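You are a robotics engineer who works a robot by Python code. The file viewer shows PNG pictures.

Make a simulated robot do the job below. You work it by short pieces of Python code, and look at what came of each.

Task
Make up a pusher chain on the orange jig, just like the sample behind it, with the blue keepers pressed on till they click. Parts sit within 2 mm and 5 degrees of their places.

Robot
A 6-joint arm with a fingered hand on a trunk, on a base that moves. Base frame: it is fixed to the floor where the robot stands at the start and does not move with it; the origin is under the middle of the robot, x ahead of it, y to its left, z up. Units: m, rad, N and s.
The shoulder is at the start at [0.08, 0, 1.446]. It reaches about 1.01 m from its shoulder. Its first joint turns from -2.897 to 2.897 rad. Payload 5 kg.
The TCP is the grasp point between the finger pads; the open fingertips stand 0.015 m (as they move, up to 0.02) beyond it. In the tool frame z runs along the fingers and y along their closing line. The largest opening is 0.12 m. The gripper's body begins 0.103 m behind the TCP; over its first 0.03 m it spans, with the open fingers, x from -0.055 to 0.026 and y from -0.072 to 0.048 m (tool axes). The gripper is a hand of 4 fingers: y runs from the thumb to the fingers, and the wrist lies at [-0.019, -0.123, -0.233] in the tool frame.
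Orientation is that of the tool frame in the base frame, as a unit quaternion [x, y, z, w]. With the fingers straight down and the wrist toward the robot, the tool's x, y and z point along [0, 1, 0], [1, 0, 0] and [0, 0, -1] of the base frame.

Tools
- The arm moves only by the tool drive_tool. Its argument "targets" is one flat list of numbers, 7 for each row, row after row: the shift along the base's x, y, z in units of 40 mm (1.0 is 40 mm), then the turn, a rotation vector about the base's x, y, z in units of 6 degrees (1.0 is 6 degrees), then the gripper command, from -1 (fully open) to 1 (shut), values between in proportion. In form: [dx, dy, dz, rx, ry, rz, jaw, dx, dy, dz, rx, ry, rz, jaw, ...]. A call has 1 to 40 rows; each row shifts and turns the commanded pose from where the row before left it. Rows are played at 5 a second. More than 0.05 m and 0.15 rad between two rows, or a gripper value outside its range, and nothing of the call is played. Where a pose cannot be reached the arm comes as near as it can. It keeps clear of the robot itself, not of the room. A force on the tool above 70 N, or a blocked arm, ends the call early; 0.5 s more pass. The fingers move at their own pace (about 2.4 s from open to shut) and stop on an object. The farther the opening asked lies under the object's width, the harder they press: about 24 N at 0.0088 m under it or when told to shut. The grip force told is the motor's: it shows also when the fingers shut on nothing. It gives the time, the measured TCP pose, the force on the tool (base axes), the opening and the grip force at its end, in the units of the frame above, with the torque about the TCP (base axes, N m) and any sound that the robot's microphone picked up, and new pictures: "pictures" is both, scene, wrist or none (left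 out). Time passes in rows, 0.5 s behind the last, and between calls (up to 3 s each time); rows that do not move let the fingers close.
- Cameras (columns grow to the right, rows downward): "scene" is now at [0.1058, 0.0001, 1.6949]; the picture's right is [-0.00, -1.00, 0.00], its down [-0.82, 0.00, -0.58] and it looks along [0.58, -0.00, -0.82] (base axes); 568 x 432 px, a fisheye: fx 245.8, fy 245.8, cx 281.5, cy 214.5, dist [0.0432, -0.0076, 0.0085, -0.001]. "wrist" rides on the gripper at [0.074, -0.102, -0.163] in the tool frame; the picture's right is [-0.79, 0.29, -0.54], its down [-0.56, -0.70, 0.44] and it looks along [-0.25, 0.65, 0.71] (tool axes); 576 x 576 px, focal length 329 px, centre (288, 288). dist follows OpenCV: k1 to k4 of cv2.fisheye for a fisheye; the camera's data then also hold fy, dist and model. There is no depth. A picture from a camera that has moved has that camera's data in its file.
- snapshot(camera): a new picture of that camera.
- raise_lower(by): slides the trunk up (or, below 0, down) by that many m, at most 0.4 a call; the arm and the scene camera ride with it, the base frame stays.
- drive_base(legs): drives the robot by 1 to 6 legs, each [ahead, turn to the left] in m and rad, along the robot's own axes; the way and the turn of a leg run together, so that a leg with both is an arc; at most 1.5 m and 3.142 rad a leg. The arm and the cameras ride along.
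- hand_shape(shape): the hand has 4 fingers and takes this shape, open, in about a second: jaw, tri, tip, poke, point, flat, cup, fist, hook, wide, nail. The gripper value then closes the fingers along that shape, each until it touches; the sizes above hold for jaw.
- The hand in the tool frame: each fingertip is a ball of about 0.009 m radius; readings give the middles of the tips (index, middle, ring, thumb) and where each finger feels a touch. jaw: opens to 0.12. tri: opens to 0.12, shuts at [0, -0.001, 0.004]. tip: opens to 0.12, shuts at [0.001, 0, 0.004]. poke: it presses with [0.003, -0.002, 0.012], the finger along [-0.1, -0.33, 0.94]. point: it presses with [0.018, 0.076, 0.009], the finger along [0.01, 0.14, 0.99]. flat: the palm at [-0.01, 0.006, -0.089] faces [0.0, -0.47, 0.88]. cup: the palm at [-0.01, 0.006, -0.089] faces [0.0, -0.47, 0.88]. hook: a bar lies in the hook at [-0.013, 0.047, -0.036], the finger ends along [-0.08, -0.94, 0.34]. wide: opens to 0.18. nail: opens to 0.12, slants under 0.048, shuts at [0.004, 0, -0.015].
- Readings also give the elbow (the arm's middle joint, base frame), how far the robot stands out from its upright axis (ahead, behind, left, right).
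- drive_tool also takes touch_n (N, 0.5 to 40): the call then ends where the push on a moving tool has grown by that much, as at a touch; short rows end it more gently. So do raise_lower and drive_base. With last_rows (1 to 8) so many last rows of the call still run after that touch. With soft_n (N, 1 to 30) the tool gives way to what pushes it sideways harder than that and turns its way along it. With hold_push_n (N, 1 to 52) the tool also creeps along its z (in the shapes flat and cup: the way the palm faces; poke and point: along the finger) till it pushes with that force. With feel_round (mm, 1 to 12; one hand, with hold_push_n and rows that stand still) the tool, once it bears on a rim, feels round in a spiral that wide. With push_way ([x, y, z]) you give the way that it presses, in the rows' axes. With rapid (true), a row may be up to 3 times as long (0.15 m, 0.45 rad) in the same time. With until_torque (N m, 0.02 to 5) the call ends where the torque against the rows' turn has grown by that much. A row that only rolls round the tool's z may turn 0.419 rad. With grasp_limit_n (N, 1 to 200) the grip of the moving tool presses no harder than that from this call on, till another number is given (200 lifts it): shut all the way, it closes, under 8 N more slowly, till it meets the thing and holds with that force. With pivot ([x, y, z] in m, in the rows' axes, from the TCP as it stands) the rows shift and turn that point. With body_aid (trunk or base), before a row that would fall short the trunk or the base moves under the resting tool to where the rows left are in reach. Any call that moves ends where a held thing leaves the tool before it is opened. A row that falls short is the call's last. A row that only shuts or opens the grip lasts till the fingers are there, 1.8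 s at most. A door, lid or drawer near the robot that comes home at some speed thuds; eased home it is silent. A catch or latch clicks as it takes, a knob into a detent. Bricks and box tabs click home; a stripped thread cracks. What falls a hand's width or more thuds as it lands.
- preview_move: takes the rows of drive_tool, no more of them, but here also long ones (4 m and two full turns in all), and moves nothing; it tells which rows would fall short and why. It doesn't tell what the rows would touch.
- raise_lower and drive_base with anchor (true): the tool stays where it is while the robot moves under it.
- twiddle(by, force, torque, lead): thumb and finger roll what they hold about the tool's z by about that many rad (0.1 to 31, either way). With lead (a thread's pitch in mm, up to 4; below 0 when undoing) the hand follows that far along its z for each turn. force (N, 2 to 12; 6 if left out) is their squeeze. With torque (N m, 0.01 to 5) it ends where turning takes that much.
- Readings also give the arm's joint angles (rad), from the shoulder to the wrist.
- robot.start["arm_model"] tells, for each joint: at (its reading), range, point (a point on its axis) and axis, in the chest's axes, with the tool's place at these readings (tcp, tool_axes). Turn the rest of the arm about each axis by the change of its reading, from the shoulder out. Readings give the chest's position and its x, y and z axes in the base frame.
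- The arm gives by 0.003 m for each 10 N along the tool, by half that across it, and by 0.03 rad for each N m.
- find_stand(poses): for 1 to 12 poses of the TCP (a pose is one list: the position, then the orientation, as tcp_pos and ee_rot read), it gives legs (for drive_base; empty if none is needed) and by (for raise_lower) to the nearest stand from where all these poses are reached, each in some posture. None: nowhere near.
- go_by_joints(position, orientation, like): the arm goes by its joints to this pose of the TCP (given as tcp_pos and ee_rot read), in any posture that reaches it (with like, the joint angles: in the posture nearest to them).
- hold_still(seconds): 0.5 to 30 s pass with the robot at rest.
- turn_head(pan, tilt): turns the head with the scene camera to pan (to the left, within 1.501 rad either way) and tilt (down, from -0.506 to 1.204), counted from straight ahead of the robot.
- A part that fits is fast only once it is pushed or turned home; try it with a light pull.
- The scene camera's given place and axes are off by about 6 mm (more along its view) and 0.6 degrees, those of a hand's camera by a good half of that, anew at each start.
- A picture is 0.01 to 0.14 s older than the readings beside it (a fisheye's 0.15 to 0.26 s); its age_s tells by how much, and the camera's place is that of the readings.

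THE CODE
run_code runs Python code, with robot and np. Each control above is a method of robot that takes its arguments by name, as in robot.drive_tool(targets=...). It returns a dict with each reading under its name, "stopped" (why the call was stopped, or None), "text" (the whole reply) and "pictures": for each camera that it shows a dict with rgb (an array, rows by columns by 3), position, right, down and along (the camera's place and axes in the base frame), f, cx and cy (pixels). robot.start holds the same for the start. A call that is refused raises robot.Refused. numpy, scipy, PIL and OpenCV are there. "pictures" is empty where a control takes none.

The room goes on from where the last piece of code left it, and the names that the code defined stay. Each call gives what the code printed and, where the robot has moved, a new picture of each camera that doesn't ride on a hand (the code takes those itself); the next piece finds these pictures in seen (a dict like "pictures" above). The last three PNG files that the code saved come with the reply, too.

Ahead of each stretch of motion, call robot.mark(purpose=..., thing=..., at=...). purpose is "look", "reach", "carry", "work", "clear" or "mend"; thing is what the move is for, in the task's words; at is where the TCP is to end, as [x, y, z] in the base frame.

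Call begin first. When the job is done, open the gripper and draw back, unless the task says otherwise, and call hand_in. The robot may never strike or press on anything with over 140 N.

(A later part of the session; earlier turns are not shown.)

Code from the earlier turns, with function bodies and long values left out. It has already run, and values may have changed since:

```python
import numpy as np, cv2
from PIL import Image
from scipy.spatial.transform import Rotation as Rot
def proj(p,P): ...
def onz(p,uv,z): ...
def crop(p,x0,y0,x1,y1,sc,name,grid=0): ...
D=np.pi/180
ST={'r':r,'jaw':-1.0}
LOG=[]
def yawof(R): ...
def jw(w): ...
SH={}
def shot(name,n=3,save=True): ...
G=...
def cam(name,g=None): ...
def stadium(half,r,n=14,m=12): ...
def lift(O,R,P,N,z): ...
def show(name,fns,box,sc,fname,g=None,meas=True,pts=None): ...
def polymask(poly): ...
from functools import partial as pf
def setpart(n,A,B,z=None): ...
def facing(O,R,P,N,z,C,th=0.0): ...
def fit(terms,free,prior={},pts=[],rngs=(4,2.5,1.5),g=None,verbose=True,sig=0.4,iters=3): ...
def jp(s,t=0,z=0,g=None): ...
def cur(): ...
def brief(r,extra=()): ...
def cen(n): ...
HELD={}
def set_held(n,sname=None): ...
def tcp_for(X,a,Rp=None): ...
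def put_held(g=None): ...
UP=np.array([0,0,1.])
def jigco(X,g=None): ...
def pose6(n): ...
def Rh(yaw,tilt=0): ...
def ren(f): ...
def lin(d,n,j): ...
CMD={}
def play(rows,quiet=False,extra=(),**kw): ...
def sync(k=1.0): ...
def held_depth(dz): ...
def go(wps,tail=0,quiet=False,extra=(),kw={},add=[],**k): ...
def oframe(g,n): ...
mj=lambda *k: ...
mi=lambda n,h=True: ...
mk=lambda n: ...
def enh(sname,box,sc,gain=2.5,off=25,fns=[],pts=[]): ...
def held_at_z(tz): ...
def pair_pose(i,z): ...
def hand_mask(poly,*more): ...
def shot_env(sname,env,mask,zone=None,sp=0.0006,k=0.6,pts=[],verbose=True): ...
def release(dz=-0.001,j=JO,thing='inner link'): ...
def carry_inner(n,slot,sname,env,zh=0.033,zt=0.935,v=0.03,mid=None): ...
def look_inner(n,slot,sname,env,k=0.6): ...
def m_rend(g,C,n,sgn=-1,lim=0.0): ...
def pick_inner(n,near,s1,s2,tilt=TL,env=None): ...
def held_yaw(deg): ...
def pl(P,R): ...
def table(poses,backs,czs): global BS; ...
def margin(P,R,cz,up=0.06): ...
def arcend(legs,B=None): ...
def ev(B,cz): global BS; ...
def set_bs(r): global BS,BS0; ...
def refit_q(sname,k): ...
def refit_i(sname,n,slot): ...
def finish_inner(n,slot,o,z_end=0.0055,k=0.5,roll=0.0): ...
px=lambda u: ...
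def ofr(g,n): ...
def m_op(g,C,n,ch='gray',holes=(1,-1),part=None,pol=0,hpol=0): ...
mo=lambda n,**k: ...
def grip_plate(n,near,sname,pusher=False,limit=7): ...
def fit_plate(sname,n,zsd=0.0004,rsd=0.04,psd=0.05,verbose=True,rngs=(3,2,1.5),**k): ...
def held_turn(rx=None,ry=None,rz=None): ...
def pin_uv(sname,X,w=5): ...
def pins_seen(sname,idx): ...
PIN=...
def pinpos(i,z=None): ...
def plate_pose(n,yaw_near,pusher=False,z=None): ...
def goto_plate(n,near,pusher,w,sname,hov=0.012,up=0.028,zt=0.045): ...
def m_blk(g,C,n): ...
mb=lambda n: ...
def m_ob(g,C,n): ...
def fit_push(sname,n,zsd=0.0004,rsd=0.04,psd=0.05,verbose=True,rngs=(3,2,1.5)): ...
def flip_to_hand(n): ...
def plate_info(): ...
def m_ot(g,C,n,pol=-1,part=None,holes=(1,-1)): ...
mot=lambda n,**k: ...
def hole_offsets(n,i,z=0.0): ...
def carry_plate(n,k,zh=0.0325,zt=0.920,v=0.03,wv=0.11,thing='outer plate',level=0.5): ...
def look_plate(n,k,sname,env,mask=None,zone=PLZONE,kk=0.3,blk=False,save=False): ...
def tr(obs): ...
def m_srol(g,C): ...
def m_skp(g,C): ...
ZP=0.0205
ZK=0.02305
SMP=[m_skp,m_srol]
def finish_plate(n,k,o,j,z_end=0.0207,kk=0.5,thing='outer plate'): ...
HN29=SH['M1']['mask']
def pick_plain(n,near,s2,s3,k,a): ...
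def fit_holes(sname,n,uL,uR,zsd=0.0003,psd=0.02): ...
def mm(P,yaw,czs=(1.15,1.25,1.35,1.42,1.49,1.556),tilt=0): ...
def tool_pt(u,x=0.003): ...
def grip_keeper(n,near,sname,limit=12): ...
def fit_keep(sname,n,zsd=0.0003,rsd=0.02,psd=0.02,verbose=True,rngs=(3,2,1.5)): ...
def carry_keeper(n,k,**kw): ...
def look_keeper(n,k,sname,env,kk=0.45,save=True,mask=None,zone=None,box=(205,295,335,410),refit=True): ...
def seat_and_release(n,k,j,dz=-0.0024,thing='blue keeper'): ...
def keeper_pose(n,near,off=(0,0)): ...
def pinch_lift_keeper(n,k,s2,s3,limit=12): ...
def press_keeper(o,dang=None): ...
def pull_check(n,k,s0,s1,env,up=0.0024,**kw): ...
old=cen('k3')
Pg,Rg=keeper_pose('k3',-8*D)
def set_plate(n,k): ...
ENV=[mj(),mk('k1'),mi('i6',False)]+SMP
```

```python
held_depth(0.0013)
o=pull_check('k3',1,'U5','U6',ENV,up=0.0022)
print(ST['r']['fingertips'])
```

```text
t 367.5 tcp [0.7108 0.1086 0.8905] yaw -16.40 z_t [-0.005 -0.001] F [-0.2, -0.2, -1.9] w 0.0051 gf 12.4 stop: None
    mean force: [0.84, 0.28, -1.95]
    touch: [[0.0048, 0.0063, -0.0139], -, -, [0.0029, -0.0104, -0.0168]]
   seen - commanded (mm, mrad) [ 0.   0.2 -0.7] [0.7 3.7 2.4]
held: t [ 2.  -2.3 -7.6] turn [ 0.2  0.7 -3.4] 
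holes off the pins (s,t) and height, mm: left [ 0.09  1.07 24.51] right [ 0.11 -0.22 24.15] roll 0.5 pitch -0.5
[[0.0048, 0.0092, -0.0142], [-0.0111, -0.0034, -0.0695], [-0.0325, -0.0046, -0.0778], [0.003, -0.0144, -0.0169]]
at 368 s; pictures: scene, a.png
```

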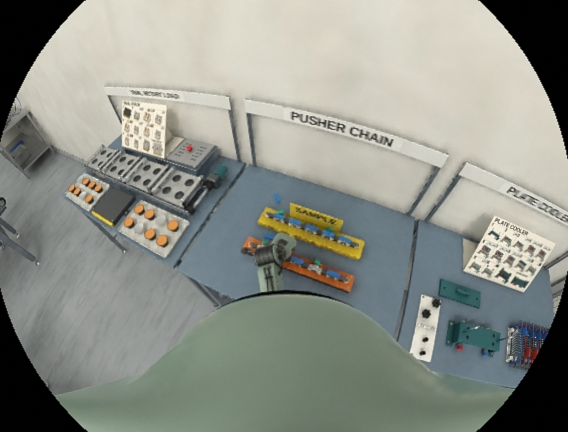

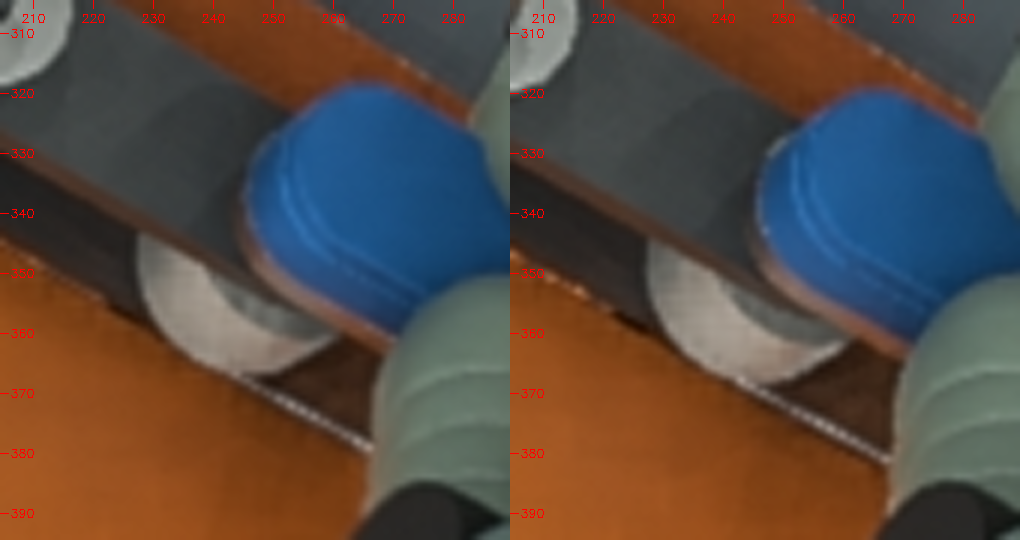

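```python
seat_and_release('k3',1,jw(0.029),dz=-0.0019)
for l in LOG:
    if l.get('shape')=='tip' and l['grip_width']>0.036 and l['clock']<140: print(l['clock'],'w',l['grip_width'],'gf',l['gripper_force'],'z',l['tcp_pos'][2],'F',l['contact_force'][2],l['fingertips'][0],l['fingertips'][3],l['fingertips'][1],[x for x in l['text'].split('\n') if x.startswith('touch')])
p=shot('U7',save=False); p['mask']=HN29
crop(p,200,280,350,420,7,'a.png',10);
```

```text
t 369.5 tcp [0.7097 0.1072 0.8884] yaw -16.37 z_t [-0.006 -0.002] F [0.7, 0.7, 0.3] w 0.0294 gf 0.2 stop: None
    mean force: [-0.09, 0.12, 0.24]
49.6 w 0.056 gf 0.2 z 0.9042 F -1.0 [-0.0001, 0.037, 0.005] [0.0, -0.0387, 0.003] [-0.0118, -0.0037, -0.0557] []
50.9 w 0.0521 gf 0.1 z 0.8739 F -0.1 [-0.0003, 0.0344, 0.0052] [-0.0003, -0.0356, 0.0032] [-0.0118, -0.0037, -0.0557] []
52.1 w 0.0419 gf 5.7 z 0.8734 F 0.3 [-0.0002, 0.0275, 0.0047] [-0.0004, -0.0307, 0.0026] [-0.0109, -0.0036, -0.0595] ['touch: [[-0.0013, 0.0215, 0.0051], -, -, [-0.0027, -0.023, 0.0039]]']
53.4 w 0.039 gf 6.1 z 0.8798 F -0.4 [0.0, 0.0283, 0.0052] [0.0003, -0.0305, 0.0034] [-0.0108, -0.0031, -0.0698] ['touch: [[-0.0006, 0.0222, 0.0049], -, -, [-0.0016, -0.0228, 0.004]]']
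57.2 w 0.04 gf 3.0 z 0.9006 F -0.7 [0.0, 0.0283, 0.0052] [-0.0003, -0.0306, 0.0024] [-0.0104, -0.0036, -0.0682] ['touch: [[-0.001, 0.0223, 0.0052], -, -, [-0.002, -0.0226, 0.0038]]']
58.5 w 0.041 gf 5.8 z 0.8961 F 1.8 [-0.0003, 0.0276, 0.0035] [0.0007, -0.0297, 0.003] [-0.0104, -0.0038, -0.0646] ['touch: [[-0.0009, 0.0222, 0.0051], -, -, [-0.0013, -0.0231, 0.004]]']
59.8 w 0.04 gf 6.6 z 0.8936 F 2.6 [-0.0002, 0.028, 0.0055] [-0.0006, -0.0297, 0.0035] [-0.0115, -0.0029, -0.0694] ['touch: [[0.0, 0.0207, 0.0056], -, -, [-0.0022, -0.0215, 0.0041]]']
61.4 w 0.0373 gf 3.3 z 0.8914 F 0.1 [-0.0002, 0.028, 0.0055] [0.0003, -0.03, 0.005] [-0.0109, -0.0044, -0.0643] ['touch: [[-0.0021, 0.0209, 0.0061], -, -, [-0.0016, -0.0216, 0.0049]]']
65.1 w 0.0548 gf 0.0 z 0.8925 F -0.2 [0.0, 0.0359, 0.0046] [0.0003, -0.0374, 0.0034] [-0.0119, -0.0036, -0.0561] []
73.9 w 0.0519 gf 0.0 z 0.8718 F 0.6 [-0.0001, 0.0364, 0.0049] [-0.0001, -0.038, 0.0032] [-0.0108, -0.0033, -0.0547] []
75.2 w 0.0398 gf 7.1 z 0.8719 F 0.7 [-0.0007, 0.0283, 0.0048] [-0.001, -0.0305, 0.0035] [-0.0109, -0.004, -0.0607] ['touch: [[0.0016, 0.0215, 0.0044], -, -, [0.0017, -0.0237, 0.002]]']
76.8 w 0.0509 gf 0.2 z 0.8733 F -0.7 [-0.0004, 0.035, 0.0041] [-0.0001, -0.0352, 0.0026] [-0.0102, -0.0051, -0.056] []
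78.3 w 0.039 gf 5.0 z 0.8737 F -0.4 [0.0005, 0.0282, 0.0049] [-0.0006, -0.0295, 0.0036] [-0.0113, -0.0054, -0.0613] ['touch: [[0.0016, 0.0223, 0.0047], -, -, [0.0001, -0.0218, 0.0043]]']
82.2 w 0.0375 gf 5.6 z 0.9005 F -0.9 [0.0005, 0.0282, 0.0049] [-0.0007, -0.0303, 0.0042] [-0.0109, -0.0039, -0.0674] ['touch: [[0.0005, 0.022, 0.0053], -, -, [-0.0007, -0.0215, 0.0039]]']
83.6 w 0.0375 gf 4.9 z 0.8956 F -0.6 [0.0005, 0.0282, 0.0049] [-0.0007, -0.0303, 0.0042] [-0.0109, -0.0039, -0.0674] ['touch: [[0.0011, 0.0222, 0.0049], -, -, [-0.0017, -0.0222, 0.0039]]']
84.4 w 0.0374 gf 4.9 z 0.8936 F 0.2 [0.0005, 0.0282, 0.0049] [0.001, -0.0305, 0.0043] [-0.0109, -0.0039, -0.0674] ['touch: [[0.0006, 0.0215, 0.0051], -, -, [-0.0004, -0.0222, 0.004]]']
86.0 w 0.0534 gf 0.0 z 0.8936 F -0.1 [-0.0001, 0.0358, 0.0044] [-0.0001, -0.0365, 0.0035] [-0.0111, -0.004, -0.0554] []
90.1 w 0.0535 gf 0.0 z 0.873 F 0.5 [-0.0001, 0.0358, 0.0044] [-0.0001, -0.0365, 0.0035] [-0.0119, -0.0042, -0.0548] []
91.4 w 0.0399 gf 5.0 z 0.8715 F 0.6 [0.0015, 0.0284, 0.0056] [-0.0002, -0.0311, 0.0032] [-0.0118, -0.0046, -0.0586] ['touch: [[0.0024, 0.0209, 0.0047], -, -, [0.0009, -0.0226, 0.0024]]']
95.6 w 0.0368 gf 5.3 z 0.8973 F -1.1 [-0.0001, 0.0277, 0.0048] [-0.0008, -0.0301, 0.0039] [-0.0109, -0.0029, -0.0669] ['touch: [[0.0021, 0.0219, 0.0047], -, -, [0.0014, -0.0217, 0.0032]]']
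96.7 w 0.0368 gf 4.8 z 0.8961 F -0.5 [-0.0001, 0.0277, 0.0048] [-0.0008, -0.0301, 0.0039] [-0.0109, -0.0029, -0.0669] ['touch: [[0.0023, 0.0223, 0.0053], -, -, [0.0008, -0.0217, 0.0032]]']
97.5 w 0.0368 gf 5.1 z 0.8947 F 2.2 [-0.0001, 0.0277, 0.0048] [-0.0008, -0.0301, 0.0039] [-0.0109, -0.0029, -0.0669] ['touch: [[0.0021, 0.0219, 0.0051], -, -, [0.0007, -0.0228, 0.003]]']
99.0 w 0.0368 gf 4.9 z 0.8935 F 2.6 [-0.0001, 0.0277, 0.0048] [-0.0008, -0.0301, 0.0039] [-0.0109, -0.0029, -0.0669] ['touch: [[0.0016, 0.0218, 0.0055], -, -, [0.0014, -0.0232, 0.0036]]']
109.9 w 0.0547 gf 0.1 z 0.9087 F 0.9 [-0.0006, 0.0365, 0.0048] [-0.0006, -0.0385, 0.0032] [-0.0117, -0.004, -0.0561] []
111.2 w 0.052 gf 0.1 z 0.8915 F 0.5 [-0.0006, 0.0357, 0.0039] [-0.0005, -0.0359, 0.0039] [-0.0117, -0.004, -0.0561] []
114.4 w 0.052 gf 0.0 z 0.8731 F -0.3 [-0.0006, 0.0357, 0.0039] [-0.0005, -0.0359, 0.0039] [-0.0117, -0.004, -0.0561] []
115.7 w 0.0382 gf 5.6 z 0.873 F -0.3 [0.0008, 0.0289, 0.0049] [0.0002, -0.0301, 0.0046] [-0.0112, -0.0037, -0.0583] ['touch: [[0.0, 0.0212, 0.0046], -, -, [0.0004, -0.0217, 0.0037]]']
121.4 w 0.0377 gf 5.0 z 0.8986 F 0.0 [0.0008, 0.0289, 0.0049] [0.0003, -0.0285, 0.0037] [-0.0108, -0.0032, -0.0667] ['touch: [[-0.0005, 0.0236, 0.0052], -, -, [0.0004, -0.0212, 0.0038]]']
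122.4 w 0.0377 gf 4.2 z 0.8958 F -0.9 [0.0008, 0.0289, 0.0049] [0.0003, -0.0285, 0.0037] [-0.0108, -0.0032, -0.0667] ['touch: [[-0.0008, 0.0228, 0.0049], -, -, [0.0, -0.0212, 0.0034]]']
123.3 w 0.0377 gf 4.9 z 0.8923 F -0.9 [0.0008, 0.0289, 0.0049] [0.0006, -0.0295, 0.0042] [-0.0108, -0.0032, -0.0667] ['touch: [[-0.0011, 0.0227, 0.0053], -, -, [0.0005, -0.0209, 0.0039]]']
124.9 w 0.051 gf 0.0 z 0.8925 F 0.2 [-0.0007, 0.0356, 0.0055] [0.0009, -0.0363, 0.0038] [-0.0112, -0.005, -0.0562] []
at 370 s; pictures: scene, a.png
```

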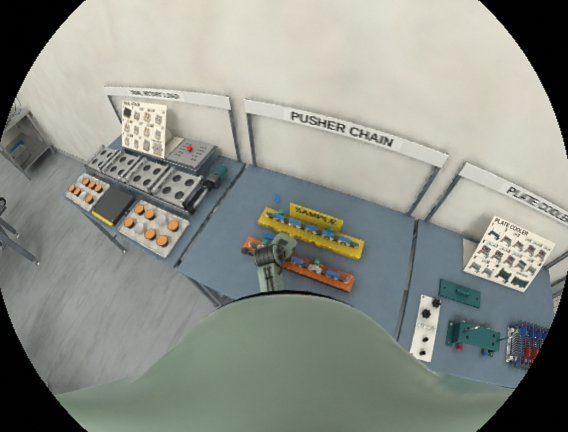

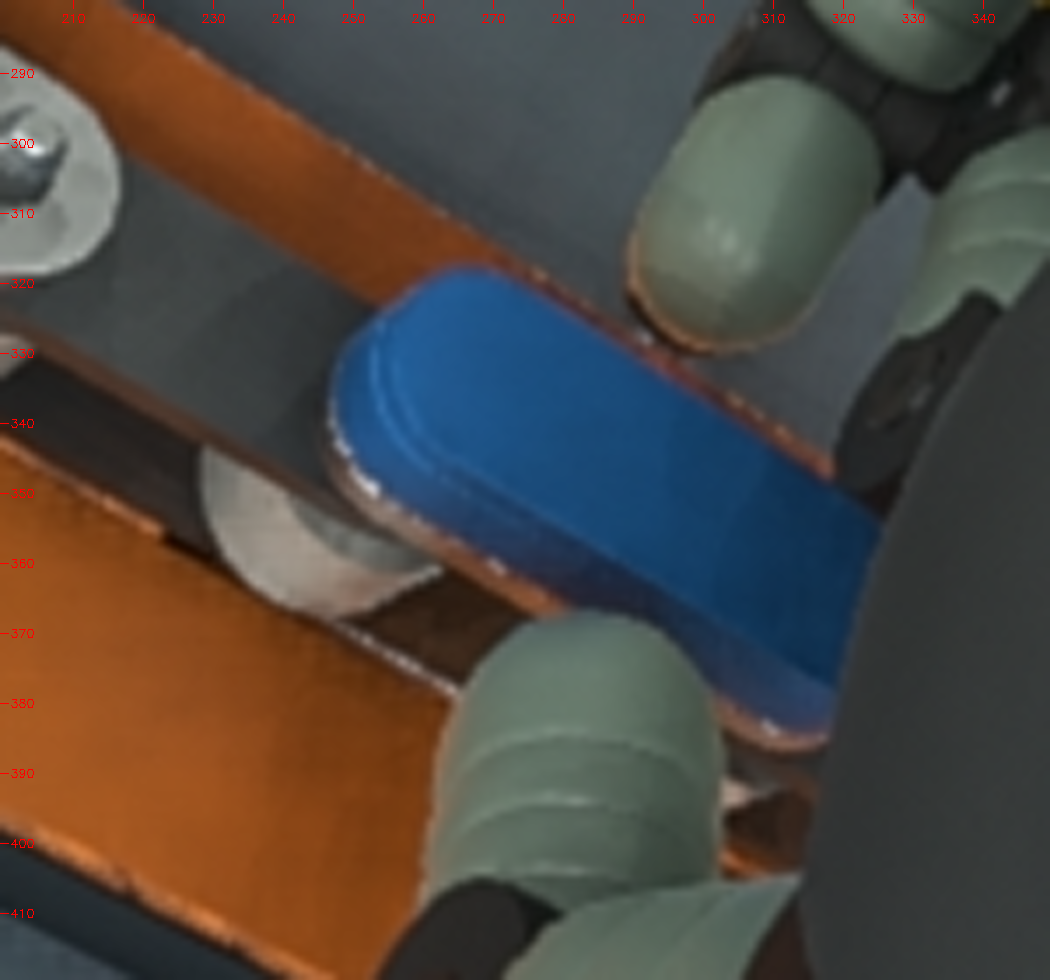

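```python
TIPC=np.array([0.0,-0.0008,0.0152])
def len_pose(n,near):
    yaw=near+((G[n+'a']-near+np.pi/2)%np.pi-np.pi/2); G[n+'a']=yaw; R=Rh(yaw)
    return cen(n)-R.apply(TIPC),R
G['k2a']=82.2*D
Pg,Rg=len_pose('k2',82*D)
r=go([(CMD['P']+0.045*UP,None)],v=0.015,acc=2)
robot.mark(purpose='reach',thing='blue keeper',at=[float(x) for x in Pg])
r=robot.hand_shape(shape='tip'); ST['r']=r; ST['jaw']=-1; brief(r)
r=go([(np.r_[Pg[:2],0.938],Rg),(Pg+0.018*UP,Rg)],v=0.02,wv=0.12,blend=0.008,dec=5,tail=2,jaw=jw(0.066),extra=('fingertips',))
p=shot('V1')
```

```text
t 370.7 tcp [0.7096 0.1069 0.9342] yaw -16.28 z_t [-0.005 -0.001] F [0.3, -0.3, 0.8] w 0.0294 gf 0.0 stop: None
t 371.6 tcp [0.7097 0.1069 0.934 ] yaw -16.29 z_t [-0.006 -0.002] F [0.4, -0.1, 0.1] w 0.1083 gf 0.0 stop: None
t 376.6 tcp [0.8047 0.1701 0.8831] yaw 82.48 z_t [ 0.002 -0.   ] F [0.1, -0.1, 0.4] w 0.0662 gf 0.0 stop: None
    mean force: [0.04, -0.24, -0.06]
    fingertips: [[0.0003, 0.0421, 0.005], [-0.0111, -0.0036, -0.0555], [-0.0327, -0.0081, -0.0639], [-0.0001, -0.0432, 0.0049]]
at 377 s; pictures: scene, w.png
```

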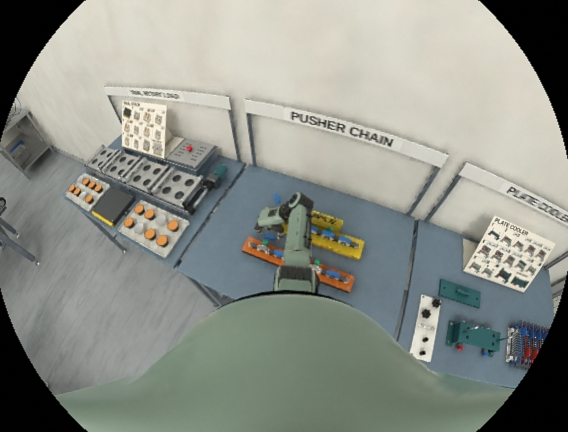

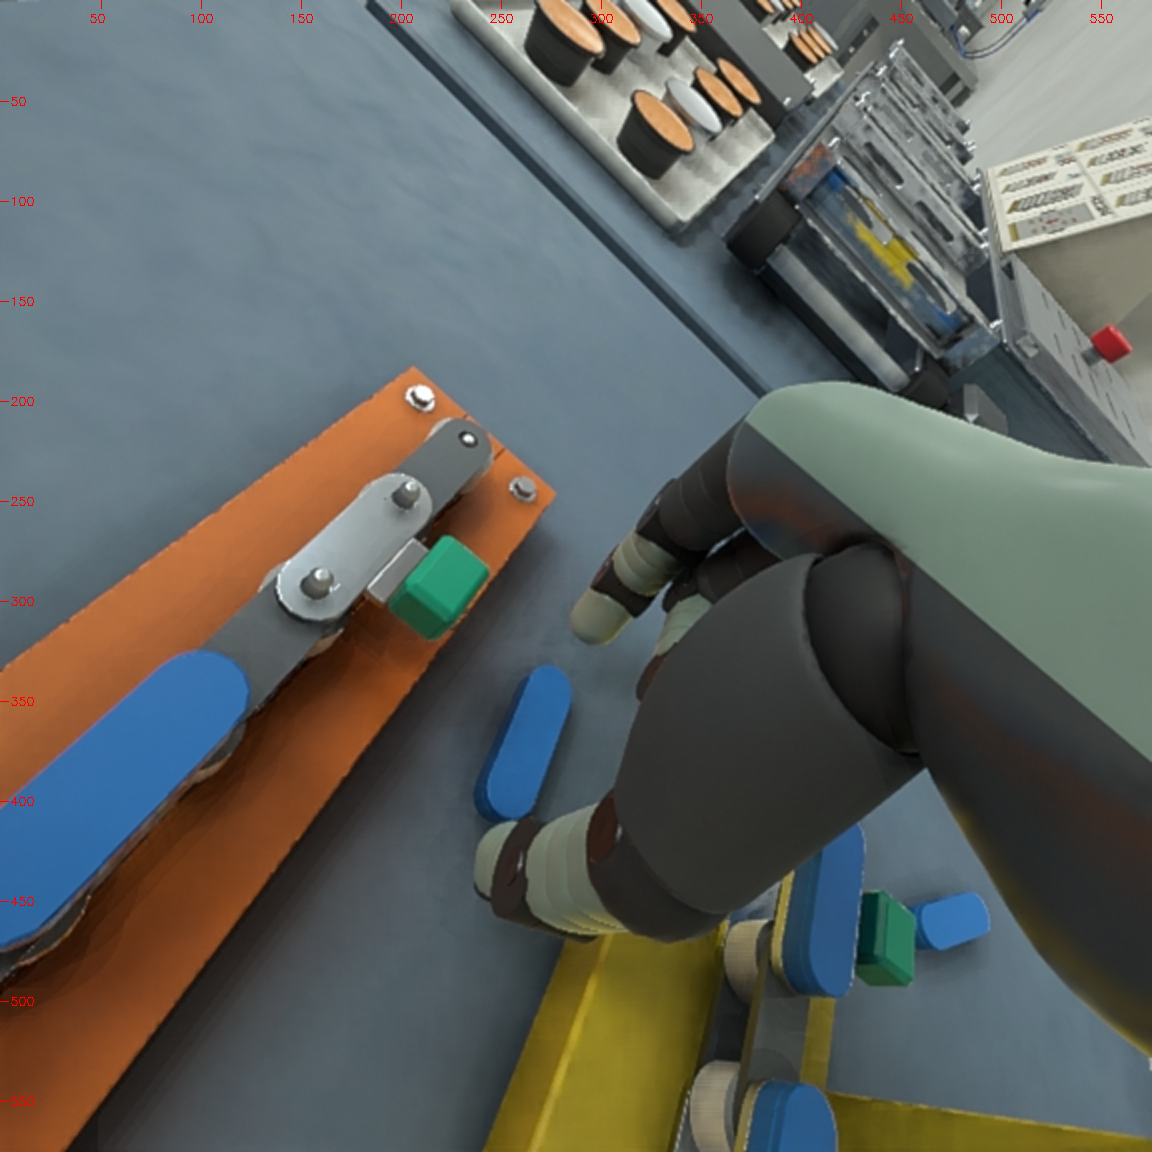

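```python
HL66=polymask([(282,308),(295,285),(310,262),(335,232),(372,195),(576,190),(576,530),(465,385),(420,415),(365,460),(340,474),(290,474),(243,458),(234,435),(238,413),(262,407),(295,398),(305,380),(316,345),(318,322),(297,326)]); SH['V1']['mask']=HL66
shot_env('V1',[mj(),mk('k3'),mb('o2'),mk('k2')]+SMP,HL66,k=0.5)
old=cen('k2'); fit([('V1',mk('k2'))],['k2x','k2y','k2a'],{},rngs=(3,2,1.5)); print((cen('k2')-old)*1e3)
pins_seen('V1',[0,1,2])
a=show('V1',[mk('k2'),mot('o2',pol=1),mb('o2'),mk('k3')],(90,220,310,430),5,None,pts=[pinpos(1),pinpos(2)]); Image.fromarray(a).save('b.png')
Pg,Rg=len_pose('k2',82*D)
r=go([(Pg+0.009*UP,Rg),(Pg+0.001*UP,Rg)],v=0.004,wv=0.03,acc=1,blend=0.002,kw=dict(touch_n=3.0),extra=('fingertips',))
p=shot('V2',save=False); p['mask']=HL66; shot_env('V2',[mj(),mk('k3'),mb('o2'),mk('k2')]+SMP,HL66,k=0.3,verbose=False)
G.update(k2z=G['zb'],k2r=0.,k2p=0.); fit([('V2',mk('k2'))],['k2x','k2y','k2a'],{},rngs=(2,1.5)); set_held('k2')
print((HELD['t']*1e3).round(1),(G['k2a']-yawof(cur()[1]))/D)
Image.fromarray(enh('V2',(220,285,340,450),6,1.4,10,[mk('k2')])).save('a.png')
```

```text
V1 n57 0.45 | V1 n39 0.60 | V1 n30 0.33 | V1 n40 0.84 | V1 n34 0.44 | V1 n17 0.24
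V1_0 -0.23+-0.16, V1_1 -0.21+-0.18, V1_2 -0.50+-0.17, V1_3 -0.03+-0.98, V1_4 0.07+-0.95, V1_5 0.22+-0.64
   seen - commanded (mm, mrad) [-0.4 -1.4 -0.8] [-0.4 -2.4  5. ]
V1 n37 0.14
k2x 805.16+-0.12, k2y 170.55+-0.22, k2a 82.19+-0.49 deg
[0.3894 0.0074 0.    ]
V1 {0: [-1.17, 0.99], 1: [0.34, 1.46], 2: [-0.35, 1.24]}
t 378.0 tcp [0.8041 0.1721 0.8671] yaw 81.92 z_t [ 0.003 -0.   ] F [-0.8, -0.5, -0.3] w 0.0662 gf 0.0 stop: None
    fingertips: [[0.0003, 0.0421, 0.005], [-0.0111, -0.0036, -0.0555], [-0.0327, -0.0081, -0.0639], [-0.0001, -0.0432, 0.0049]]
   seen - commanded (mm, mrad) [-1.1  0.7 -0.4] [ 0.1 -2.9 -3.9]
V2 n47 0.21
k2x 805.19+-0.09, k2y 170.64+-0.21, k2a 82.11+-0.40 deg
[-1.1 -1.2 15.8] 0.14711616735138477
at 378 s; pictures: scene, b.png, a.png
```

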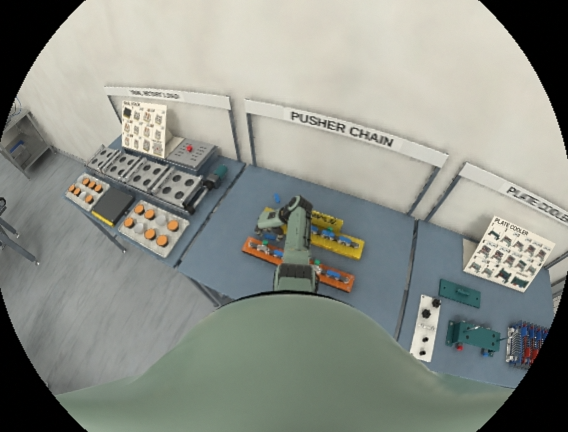

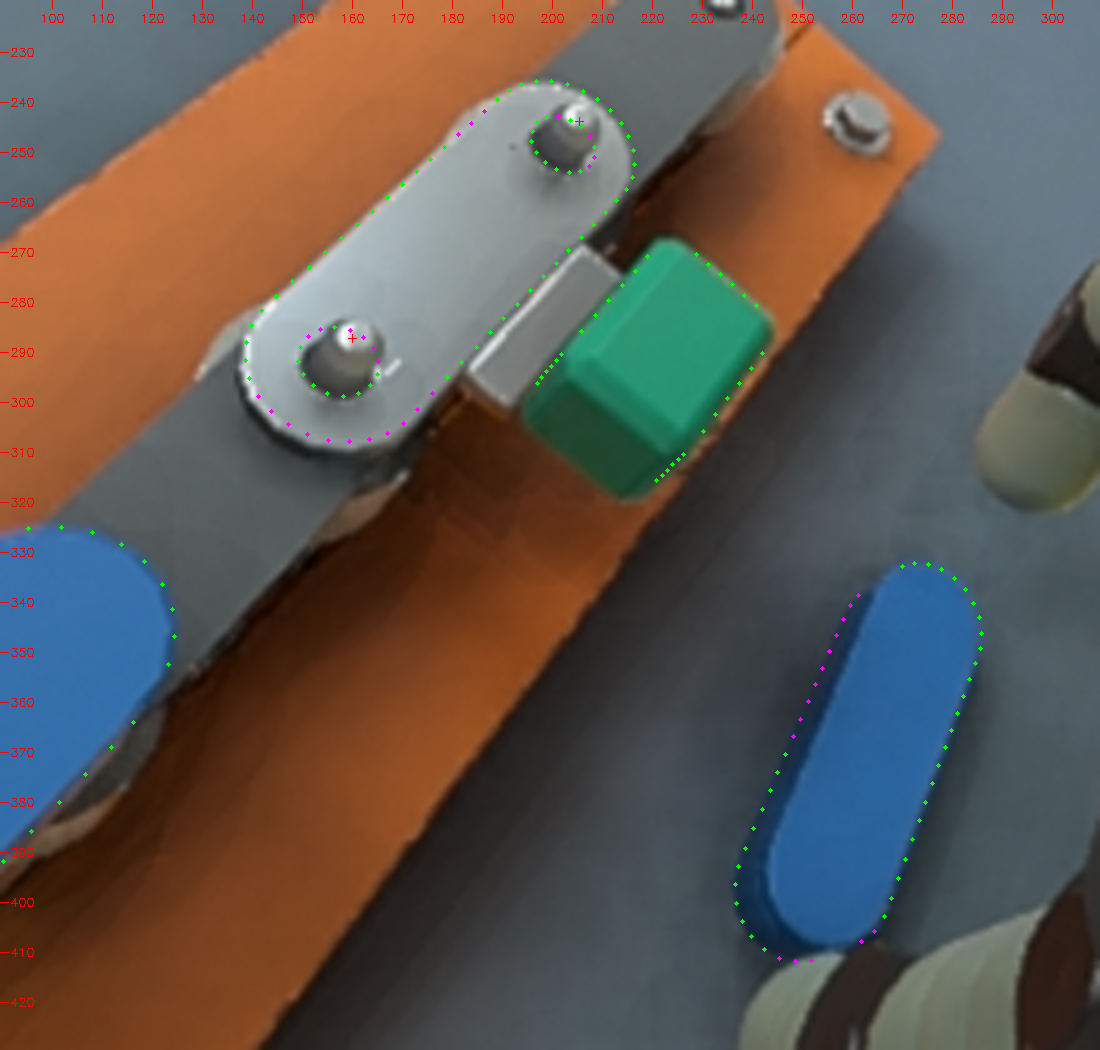

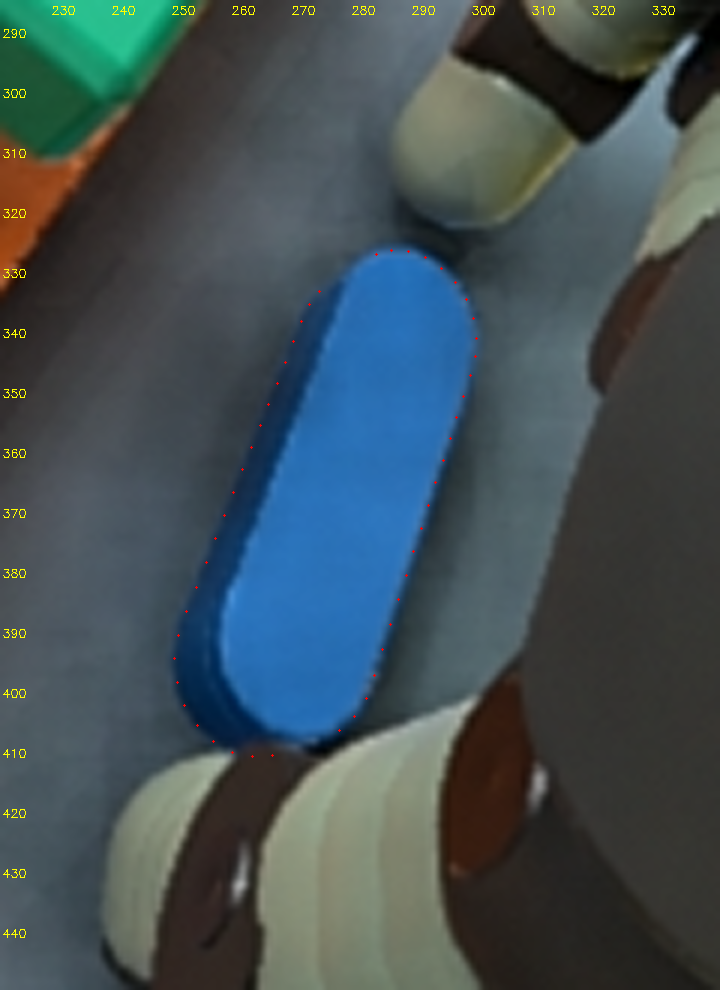

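```python
P,R=cur(); print(proj(cam('V2'),P+R.apply([0.0003,0.0421,0.005])),proj(cam('V2'),P+R.apply([0,-0.0432,0.0049])))
def shut_ends(n,sname,limit=8):
    P,R=cur(); d=R.apply([HELD['t'][0]-TIPC[0],HELD['t'][1]-TIPC[1],0]); j=ST['jaw']
    rows=[list(d/0.04)+[0,0,0,j],[0]*6+[j],[0]*6+[j],[0]*6+[1.0]]
    r=play(rows,hold_push_n=2.5,grasp_limit_n=limit,extra=('fingertips',))
    p=shot(sname,save=False); return p
p=shut_ends('k2','V3')
crop(p,220,285,340,450,6,'a.png',10);
```

```text
[297.8504 308.4754] [255.0686 430.1972]
t 379.5 tcp [0.8054 0.1723 0.8657] yaw 82.02 z_t [0.005 0.004] F [-0.3, 0.9, 3.7] w 0.0512 gf 5.1 stop: None
    mean force: [0.05, 0.57, 2.02]
    fingertips: [[-0.0007, 0.0371, 0.005], [-0.0111, -0.0036, -0.0555], [-0.0327, -0.0081, -0.0639], [0.0001, -0.0363, 0.0044]]
    touch: [[0.0021, 0.0343, 0.0126], -, -, [-0.0002, -0.0284, 0.0069]]
at 380 s; pictures: scene, a.png
```

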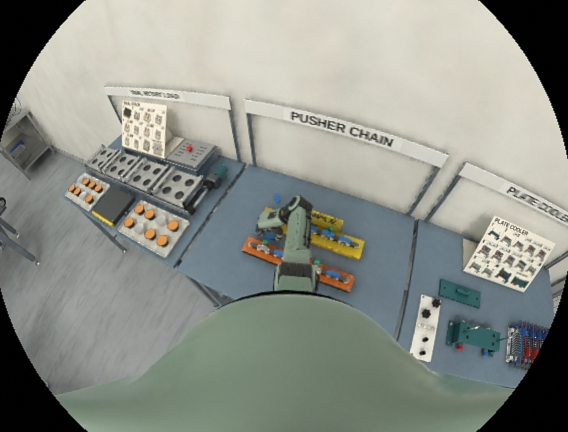

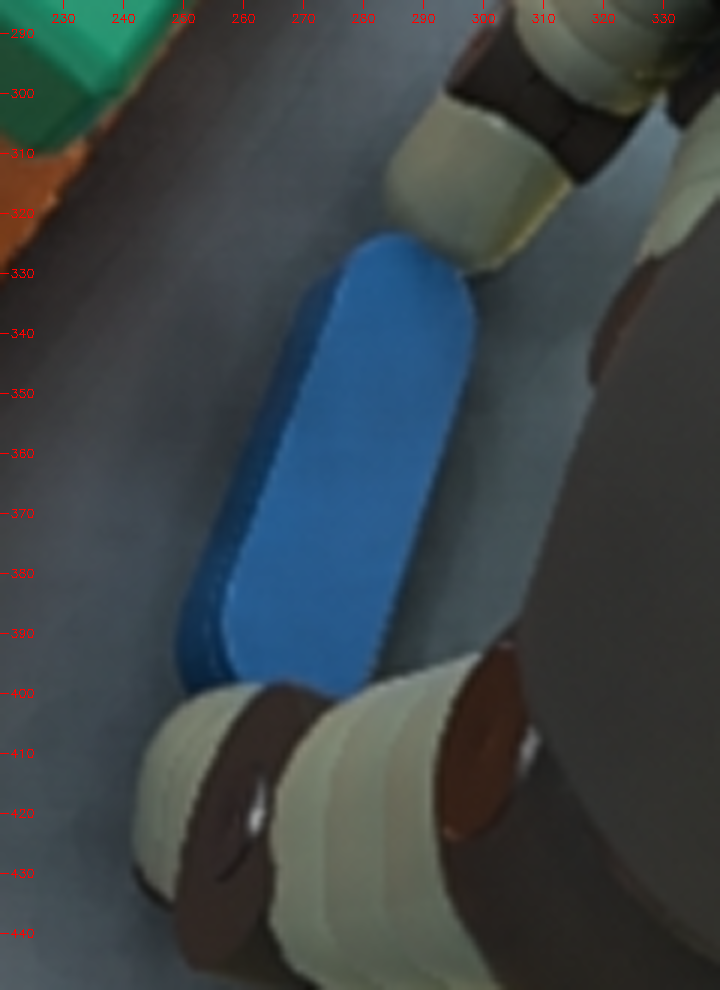

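```python
HL52=polymask([(281,316),(292,296),(310,265),(335,235),(372,195),(576,190),(576,530),(465,385),(420,415),(365,460),(340,470),(290,464),(248,447),(239,425),(243,402),(262,396),(280,397),(296,390),(305,378),(316,345),(318,324),(300,332),(294,325)])
LZONE=[(240,400),(268,320),(300,315),(305,345),(285,410)]
SH['V3']['mask']=HL52; n='k2'
robot.mark(purpose='carry',thing='blue keeper',at=[float(x) for x in jp(-0.0762,0,0.038)])
j=ST['jaw']; r=play(lin(0.0015*UP,3,j)+lin(0.0015*UP,1,j)+lin(0.007*UP,2,j),extra=('fingertips',))
p=shot('V4',save=False); p['mask']=HL52
shot_env('V4',[mj(),mk('k3'),mb('o2')]+SMP,HL52,LZONE,k=0.3,verbose=False)
HELD['t'][:]=[0,0,0.015]; put_held(); fit([('V4',mk(n))],pose6(n),{n+'z':(G[n+'z'],0.001),n+'r':(0,0.05),n+'p':(0,0.03)},rngs=(4,3,2,1.5)); set_held(n); print((HELD['t']*1e3).round(1),(G['k2a']-yawof(cur()[1]))/D,'over the bench',G[n+'z']-G['zb'])
Image.fromarray(enh('V4',(220,285,340,450),6,1.4,10,[mk('k2')])).save('a.png')
```

```text
t 381.1 tcp [0.8042 0.172  0.8745] yaw 82.09 z_t [0.003 0.003] F [0.1, 0.5, 0.5] w 0.0486 gf 7.7 stop: None
    fingertips: [[0.0004, 0.0328, 0.0056], [-0.0112, -0.0032, -0.0686], [-0.0329, -0.0047, -0.0778], [0.0005, -0.0344, 0.0039]]
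    touch: [[0.0007, 0.0277, 0.0054], -, -, [-0.0013, -0.0284, 0.0064]]
   seen - commanded (mm, mrad) [-1.1 -0.5 -1.6] [-0.1  0.7  0.5]
V4 n41 0.14
k2x 803.39+-0.42, k2y 171.04+-0.61, k2z 859.16+-0.81, k2a 83.49+-0.79 deg, k2r 0.18+-2.50 deg, k2p 0.16+-1.37 deg
[ 0.9 -1.  14.8] 1.4447549235657469 over the bench 0.008956686307932005
at 381 s; pictures: scene, a.png
```

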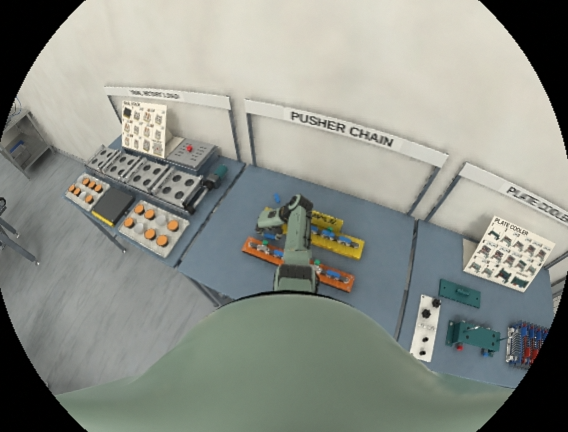

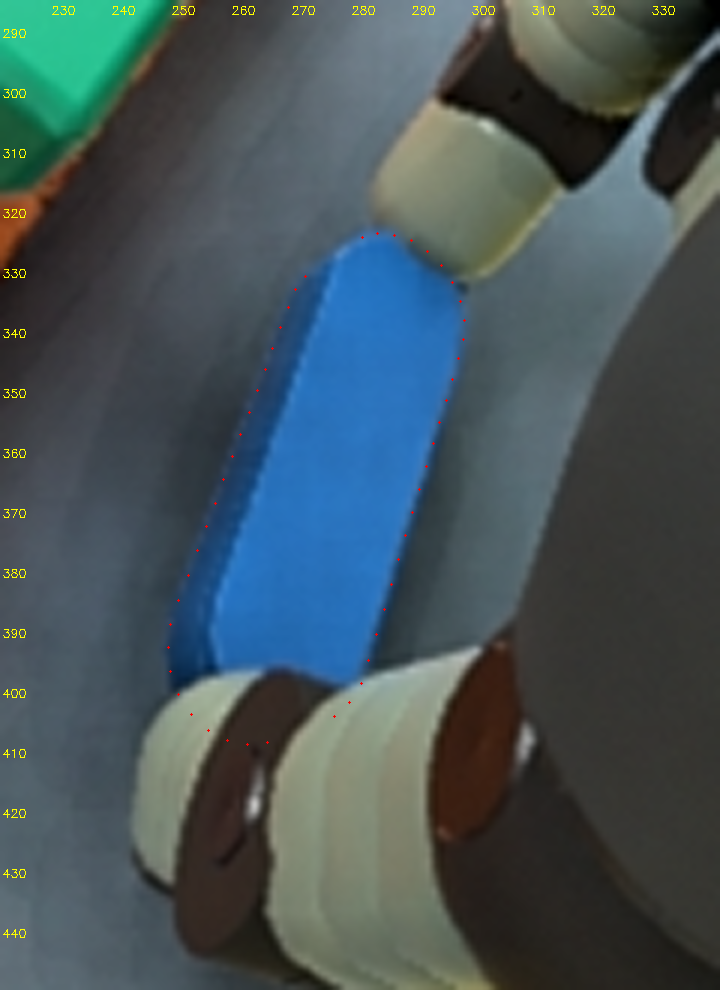

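```python
G['WC']=0.016
def m_kt(g,C,n):
    O,R=oframe(g,n); P,N=stadium(g['pitch']/2,g['WC']/2); f=facing(O,R,P,N,0,C,0.45)
    return [lift(O,R,P[f],N[f],g['HK'])+('blu',0)]
mkt=lambda n:pf(m_kt,n=n)
g=dict(G); g.update(k2x=0.80519,k2y=0.17064,k2a=82.11*D,k2z=G['zb'],k2r=0.,k2p=0.); fit([('V2',mkt('k2')),('V1',mkt('k2'))],['WC'],{},rngs=(2,1.5),g=g); G['WC']=g['WC']
def fit_len(sname,n,zsd=0.0004,rsd=0.05,psd=0.015,verbose=True,top=True):
    fit([(sname,mk(n))]+([(sname,mkt(n))] if top else []),pose6(n),{n+'z':(G[n+'z'],zsd),n+'r':(G[n+'r'],rsd),n+'p':(G[n+'p'],psd)},rngs=(3,2,1.5),verbose=verbose); set_held(n); len_info()
def len_info(): print('held: t',(HELD['t']*1e3).round(1),'turn',(Rot.from_matrix(HELD['R']@np.array([[0,1,0],[1,0,0],[0,0,-1.]]).T).as_rotvec()/D).round(1))
held_at_z(0.0150); put_held(); fit_len('V4','k2')
def carry_len(n,k,zh=0.0335,zt=0.942,v=0.03,mid=None):
    X,a=pair_pose(2*k+1,zh); Pt,Rt=tcp_for(X,a); Rt=Rh(yawof(Rt)); Pt=X-Rt.apply(HELD['t']); P0=CMD['P'].copy()
    robot.mark(purpose='carry',thing='blue keeper',at=[float(x) for x in Pt-(zh-ZK)*UP])
    d=(Pt-P0)*[1,1,0]; u=d/np.linalg.norm(d)
    wps=[(np.r_[P0[:2],zt-0.012],None),(np.r_[(P0+0.03*u)[:2],zt],None),(np.r_[(Pt-0.006*u)[:2],zt],Rt),(Pt,Rt)] if mid is None else mid(P0,Pt,Rt)
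    return go(wps,v=v,wv=0.1,blend=0.012,dec=5,tail=2,extra=('fingertips',))
carry_len('k2',3,v=0.025)
p=shot('V5'); p['mask']=HL52
```

```text
V2 n20 0.16 | V1 n21 0.27
WC 17.36+-0.17
V4 n41 0.16 | V4 n18 0.11
k2x 803.44+-0.24, k2y 171.05+-0.35, k2z 859.06+-0.38, k2a 83.61+-0.49 deg, k2r 0.16+-0.97 deg, k2p 0.04+-0.67 deg
held: t [ 0.9 -0.9 15. ] turn [ 0.3  0.4 -1.6]
t 383.4 tcp [0.7484 0.083  0.9426] yaw 78.61 z_t [ 0.003 -0.003] F [-0.5, 0.9, -0.5] w 0.029 gf 0.0 stop: stopped in row 10: the held thing left the tool; the commanded pose is now the measured one
    fingertips: [[0.0007, 0.0233, 0.005], [-0.0109, -0.0038, -0.0556], [-0.0329, -0.0092, -0.0656], [-0.0006, -0.0243, 0.003]]
    stopped in row 10: the held thing left the tool; the commanded pose is now the measured one
at 384 s; pictures: scene, w.png
```

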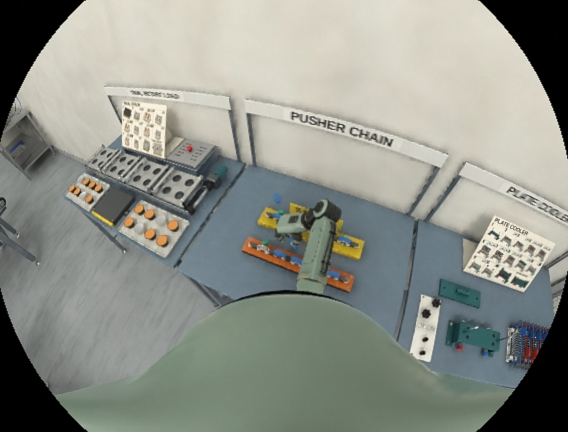

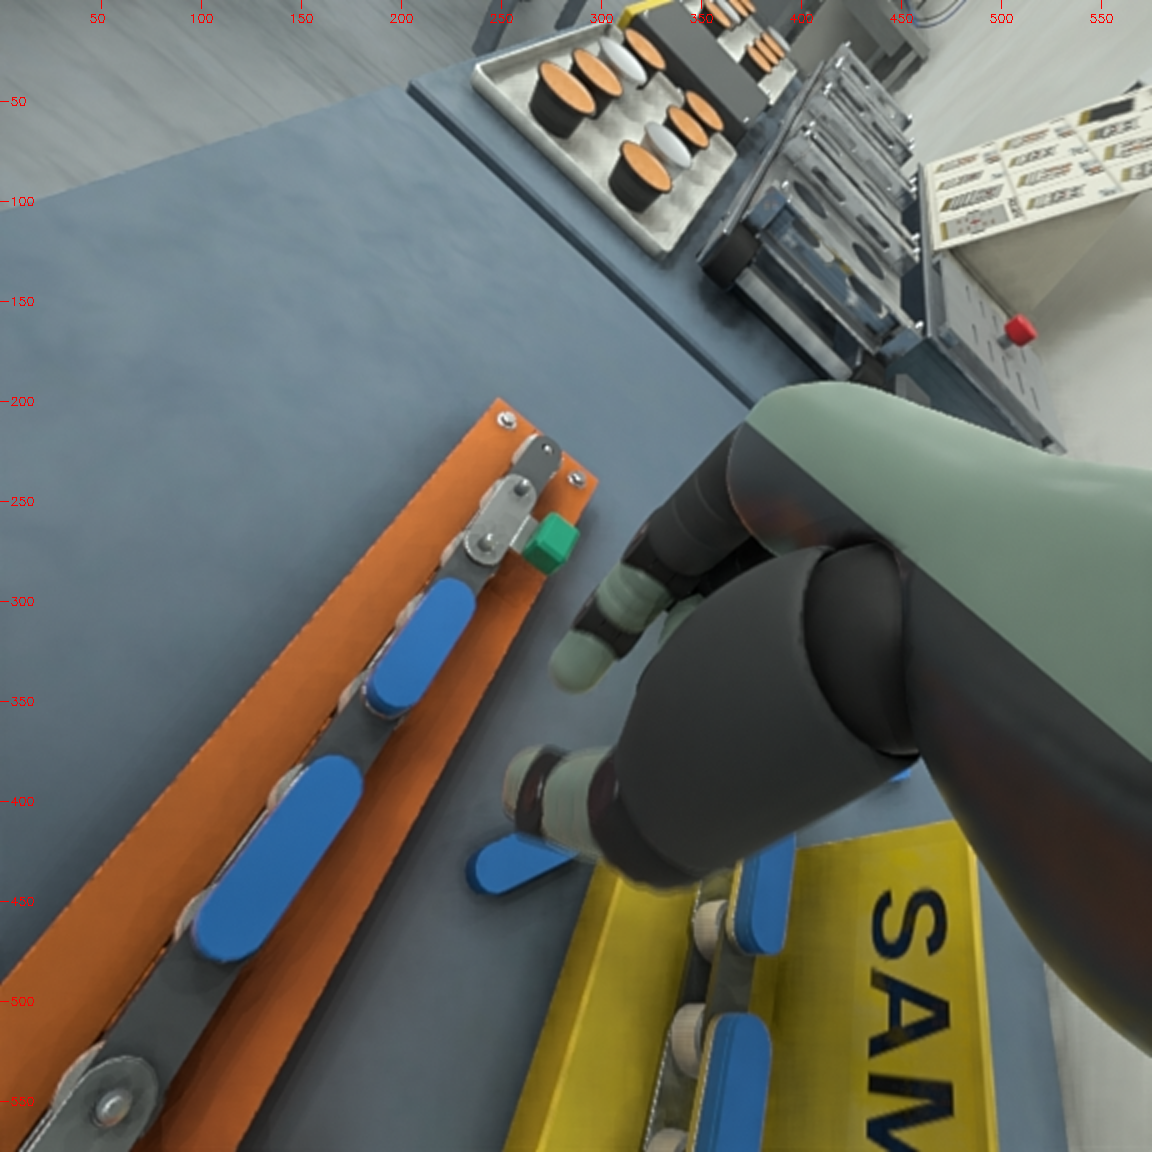

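```python
print(ST['r']['text'])
p=shot('V6'); p['mask']=polymask([(270,330),(290,295),(310,265),(335,235),(372,195),(576,190),(576,530),(460,382),(410,405),(360,442),(325,447),(295,432),(255,416),(247,390),(258,372),(300,370),(316,345),(318,324),(300,345),(285,350)])
shot_env('V6',[mj(),mk('k3'),mk('k4'),mb('o2')]+SMP,p['mask'],k=1.0)
c=cam('V6'); A=onz(c,(251,431),G['zb']+0.009); B=onz(c,(280,419),G['zb']+0.009); u=(B-A)/np.linalg.norm(B-A); setpart('k2',A,A+0.0381*u,G['zb']); G.update(k2r=0.,k2p=0.)
fit([('V6',mk('k2'))],['k2x','k2y','k2a'],{},rngs=(6,4,2,1.5)); print(jigco(cen('k2'))*1e3,(G['k2a']-G['ja'])/D)
Image.fromarray(show('V6',[mk('k2')],(200,360,360,480),8,None)).save('a.png')
sc=robot.snapshot(camera='scene')['pictures']['scene']; crop(sc,235,190,375,300,8,'b.png',0);
```

```text
clock: 383.4
tcp_pos: [0.7479, 0.084, 0.9416]
ee_rot: [0.1, 0.995, 0.0, 0.002]
contact_force: [-0.5, 0.9, -0.5]
moment: [0.0, 0.0, 0.02]
grip_width: 0.029
gripper_force: 0.0
shape: tip
fingertips: [[0.0007, 0.0233, 0.005], [-0.0109, -0.0038, -0.0556], [-0.0329, -0.0092, -0.0656], [-0.0006, -0.0243, 0.003]]
joint angles: [0.286, 0.272, 0.0, 1.415, 0.646, -1.62, -1.449]
elbow: [0.4038, 0.0031, 1.1736]
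joints allow a turn about the tool's z of: [3.316, -1.222]
trunk travel left (down, up): [-0.835, 0.005]
robot x, y, heading: [0.1775, 0.0122, 0.154]
stands out: [0.642, 0.296, 0.338, 0.338]
chest position: [0.1777, 0.0114, 1.5561]
chest axes: [[0.9883, 0.1528, -0.001], [-0.1528, 0.9883, -0.0007], [0.0009, 0.0008, 1.0]]
head pan, tilt: [-0.003, 0.956]
stopped in row 10: the held thing left the tool; the commanded pose is now the measured one
V6 n79 0.53 | V6 n50 0.85 | V6 n46 0.75 | V6 n24 0.53 | V6 n40 0.42 | V6 n22 0.40
V6_0 -0.63+-0.22, V6_1 -0.16+-0.25, V6_2 -0.64+-0.23, V6_3 1.17+-0.99, V6_4 -0.07+-1.03, V6_5 0.70+-0.64
   seen - commanded (mm, mrad) [-0.6  0.4 -0.5] [ 2.8 -1.4  0.4]
V6 n28 0.15
k2x 791.58+-0.27, k2y 68.35+-0.23, k2a 33.79+-0.86 deg
[ 56.4495 -90.525  -22.574 ] -41.26745485761714
at 384 s; pictures: w.png, a.png, b.png
```

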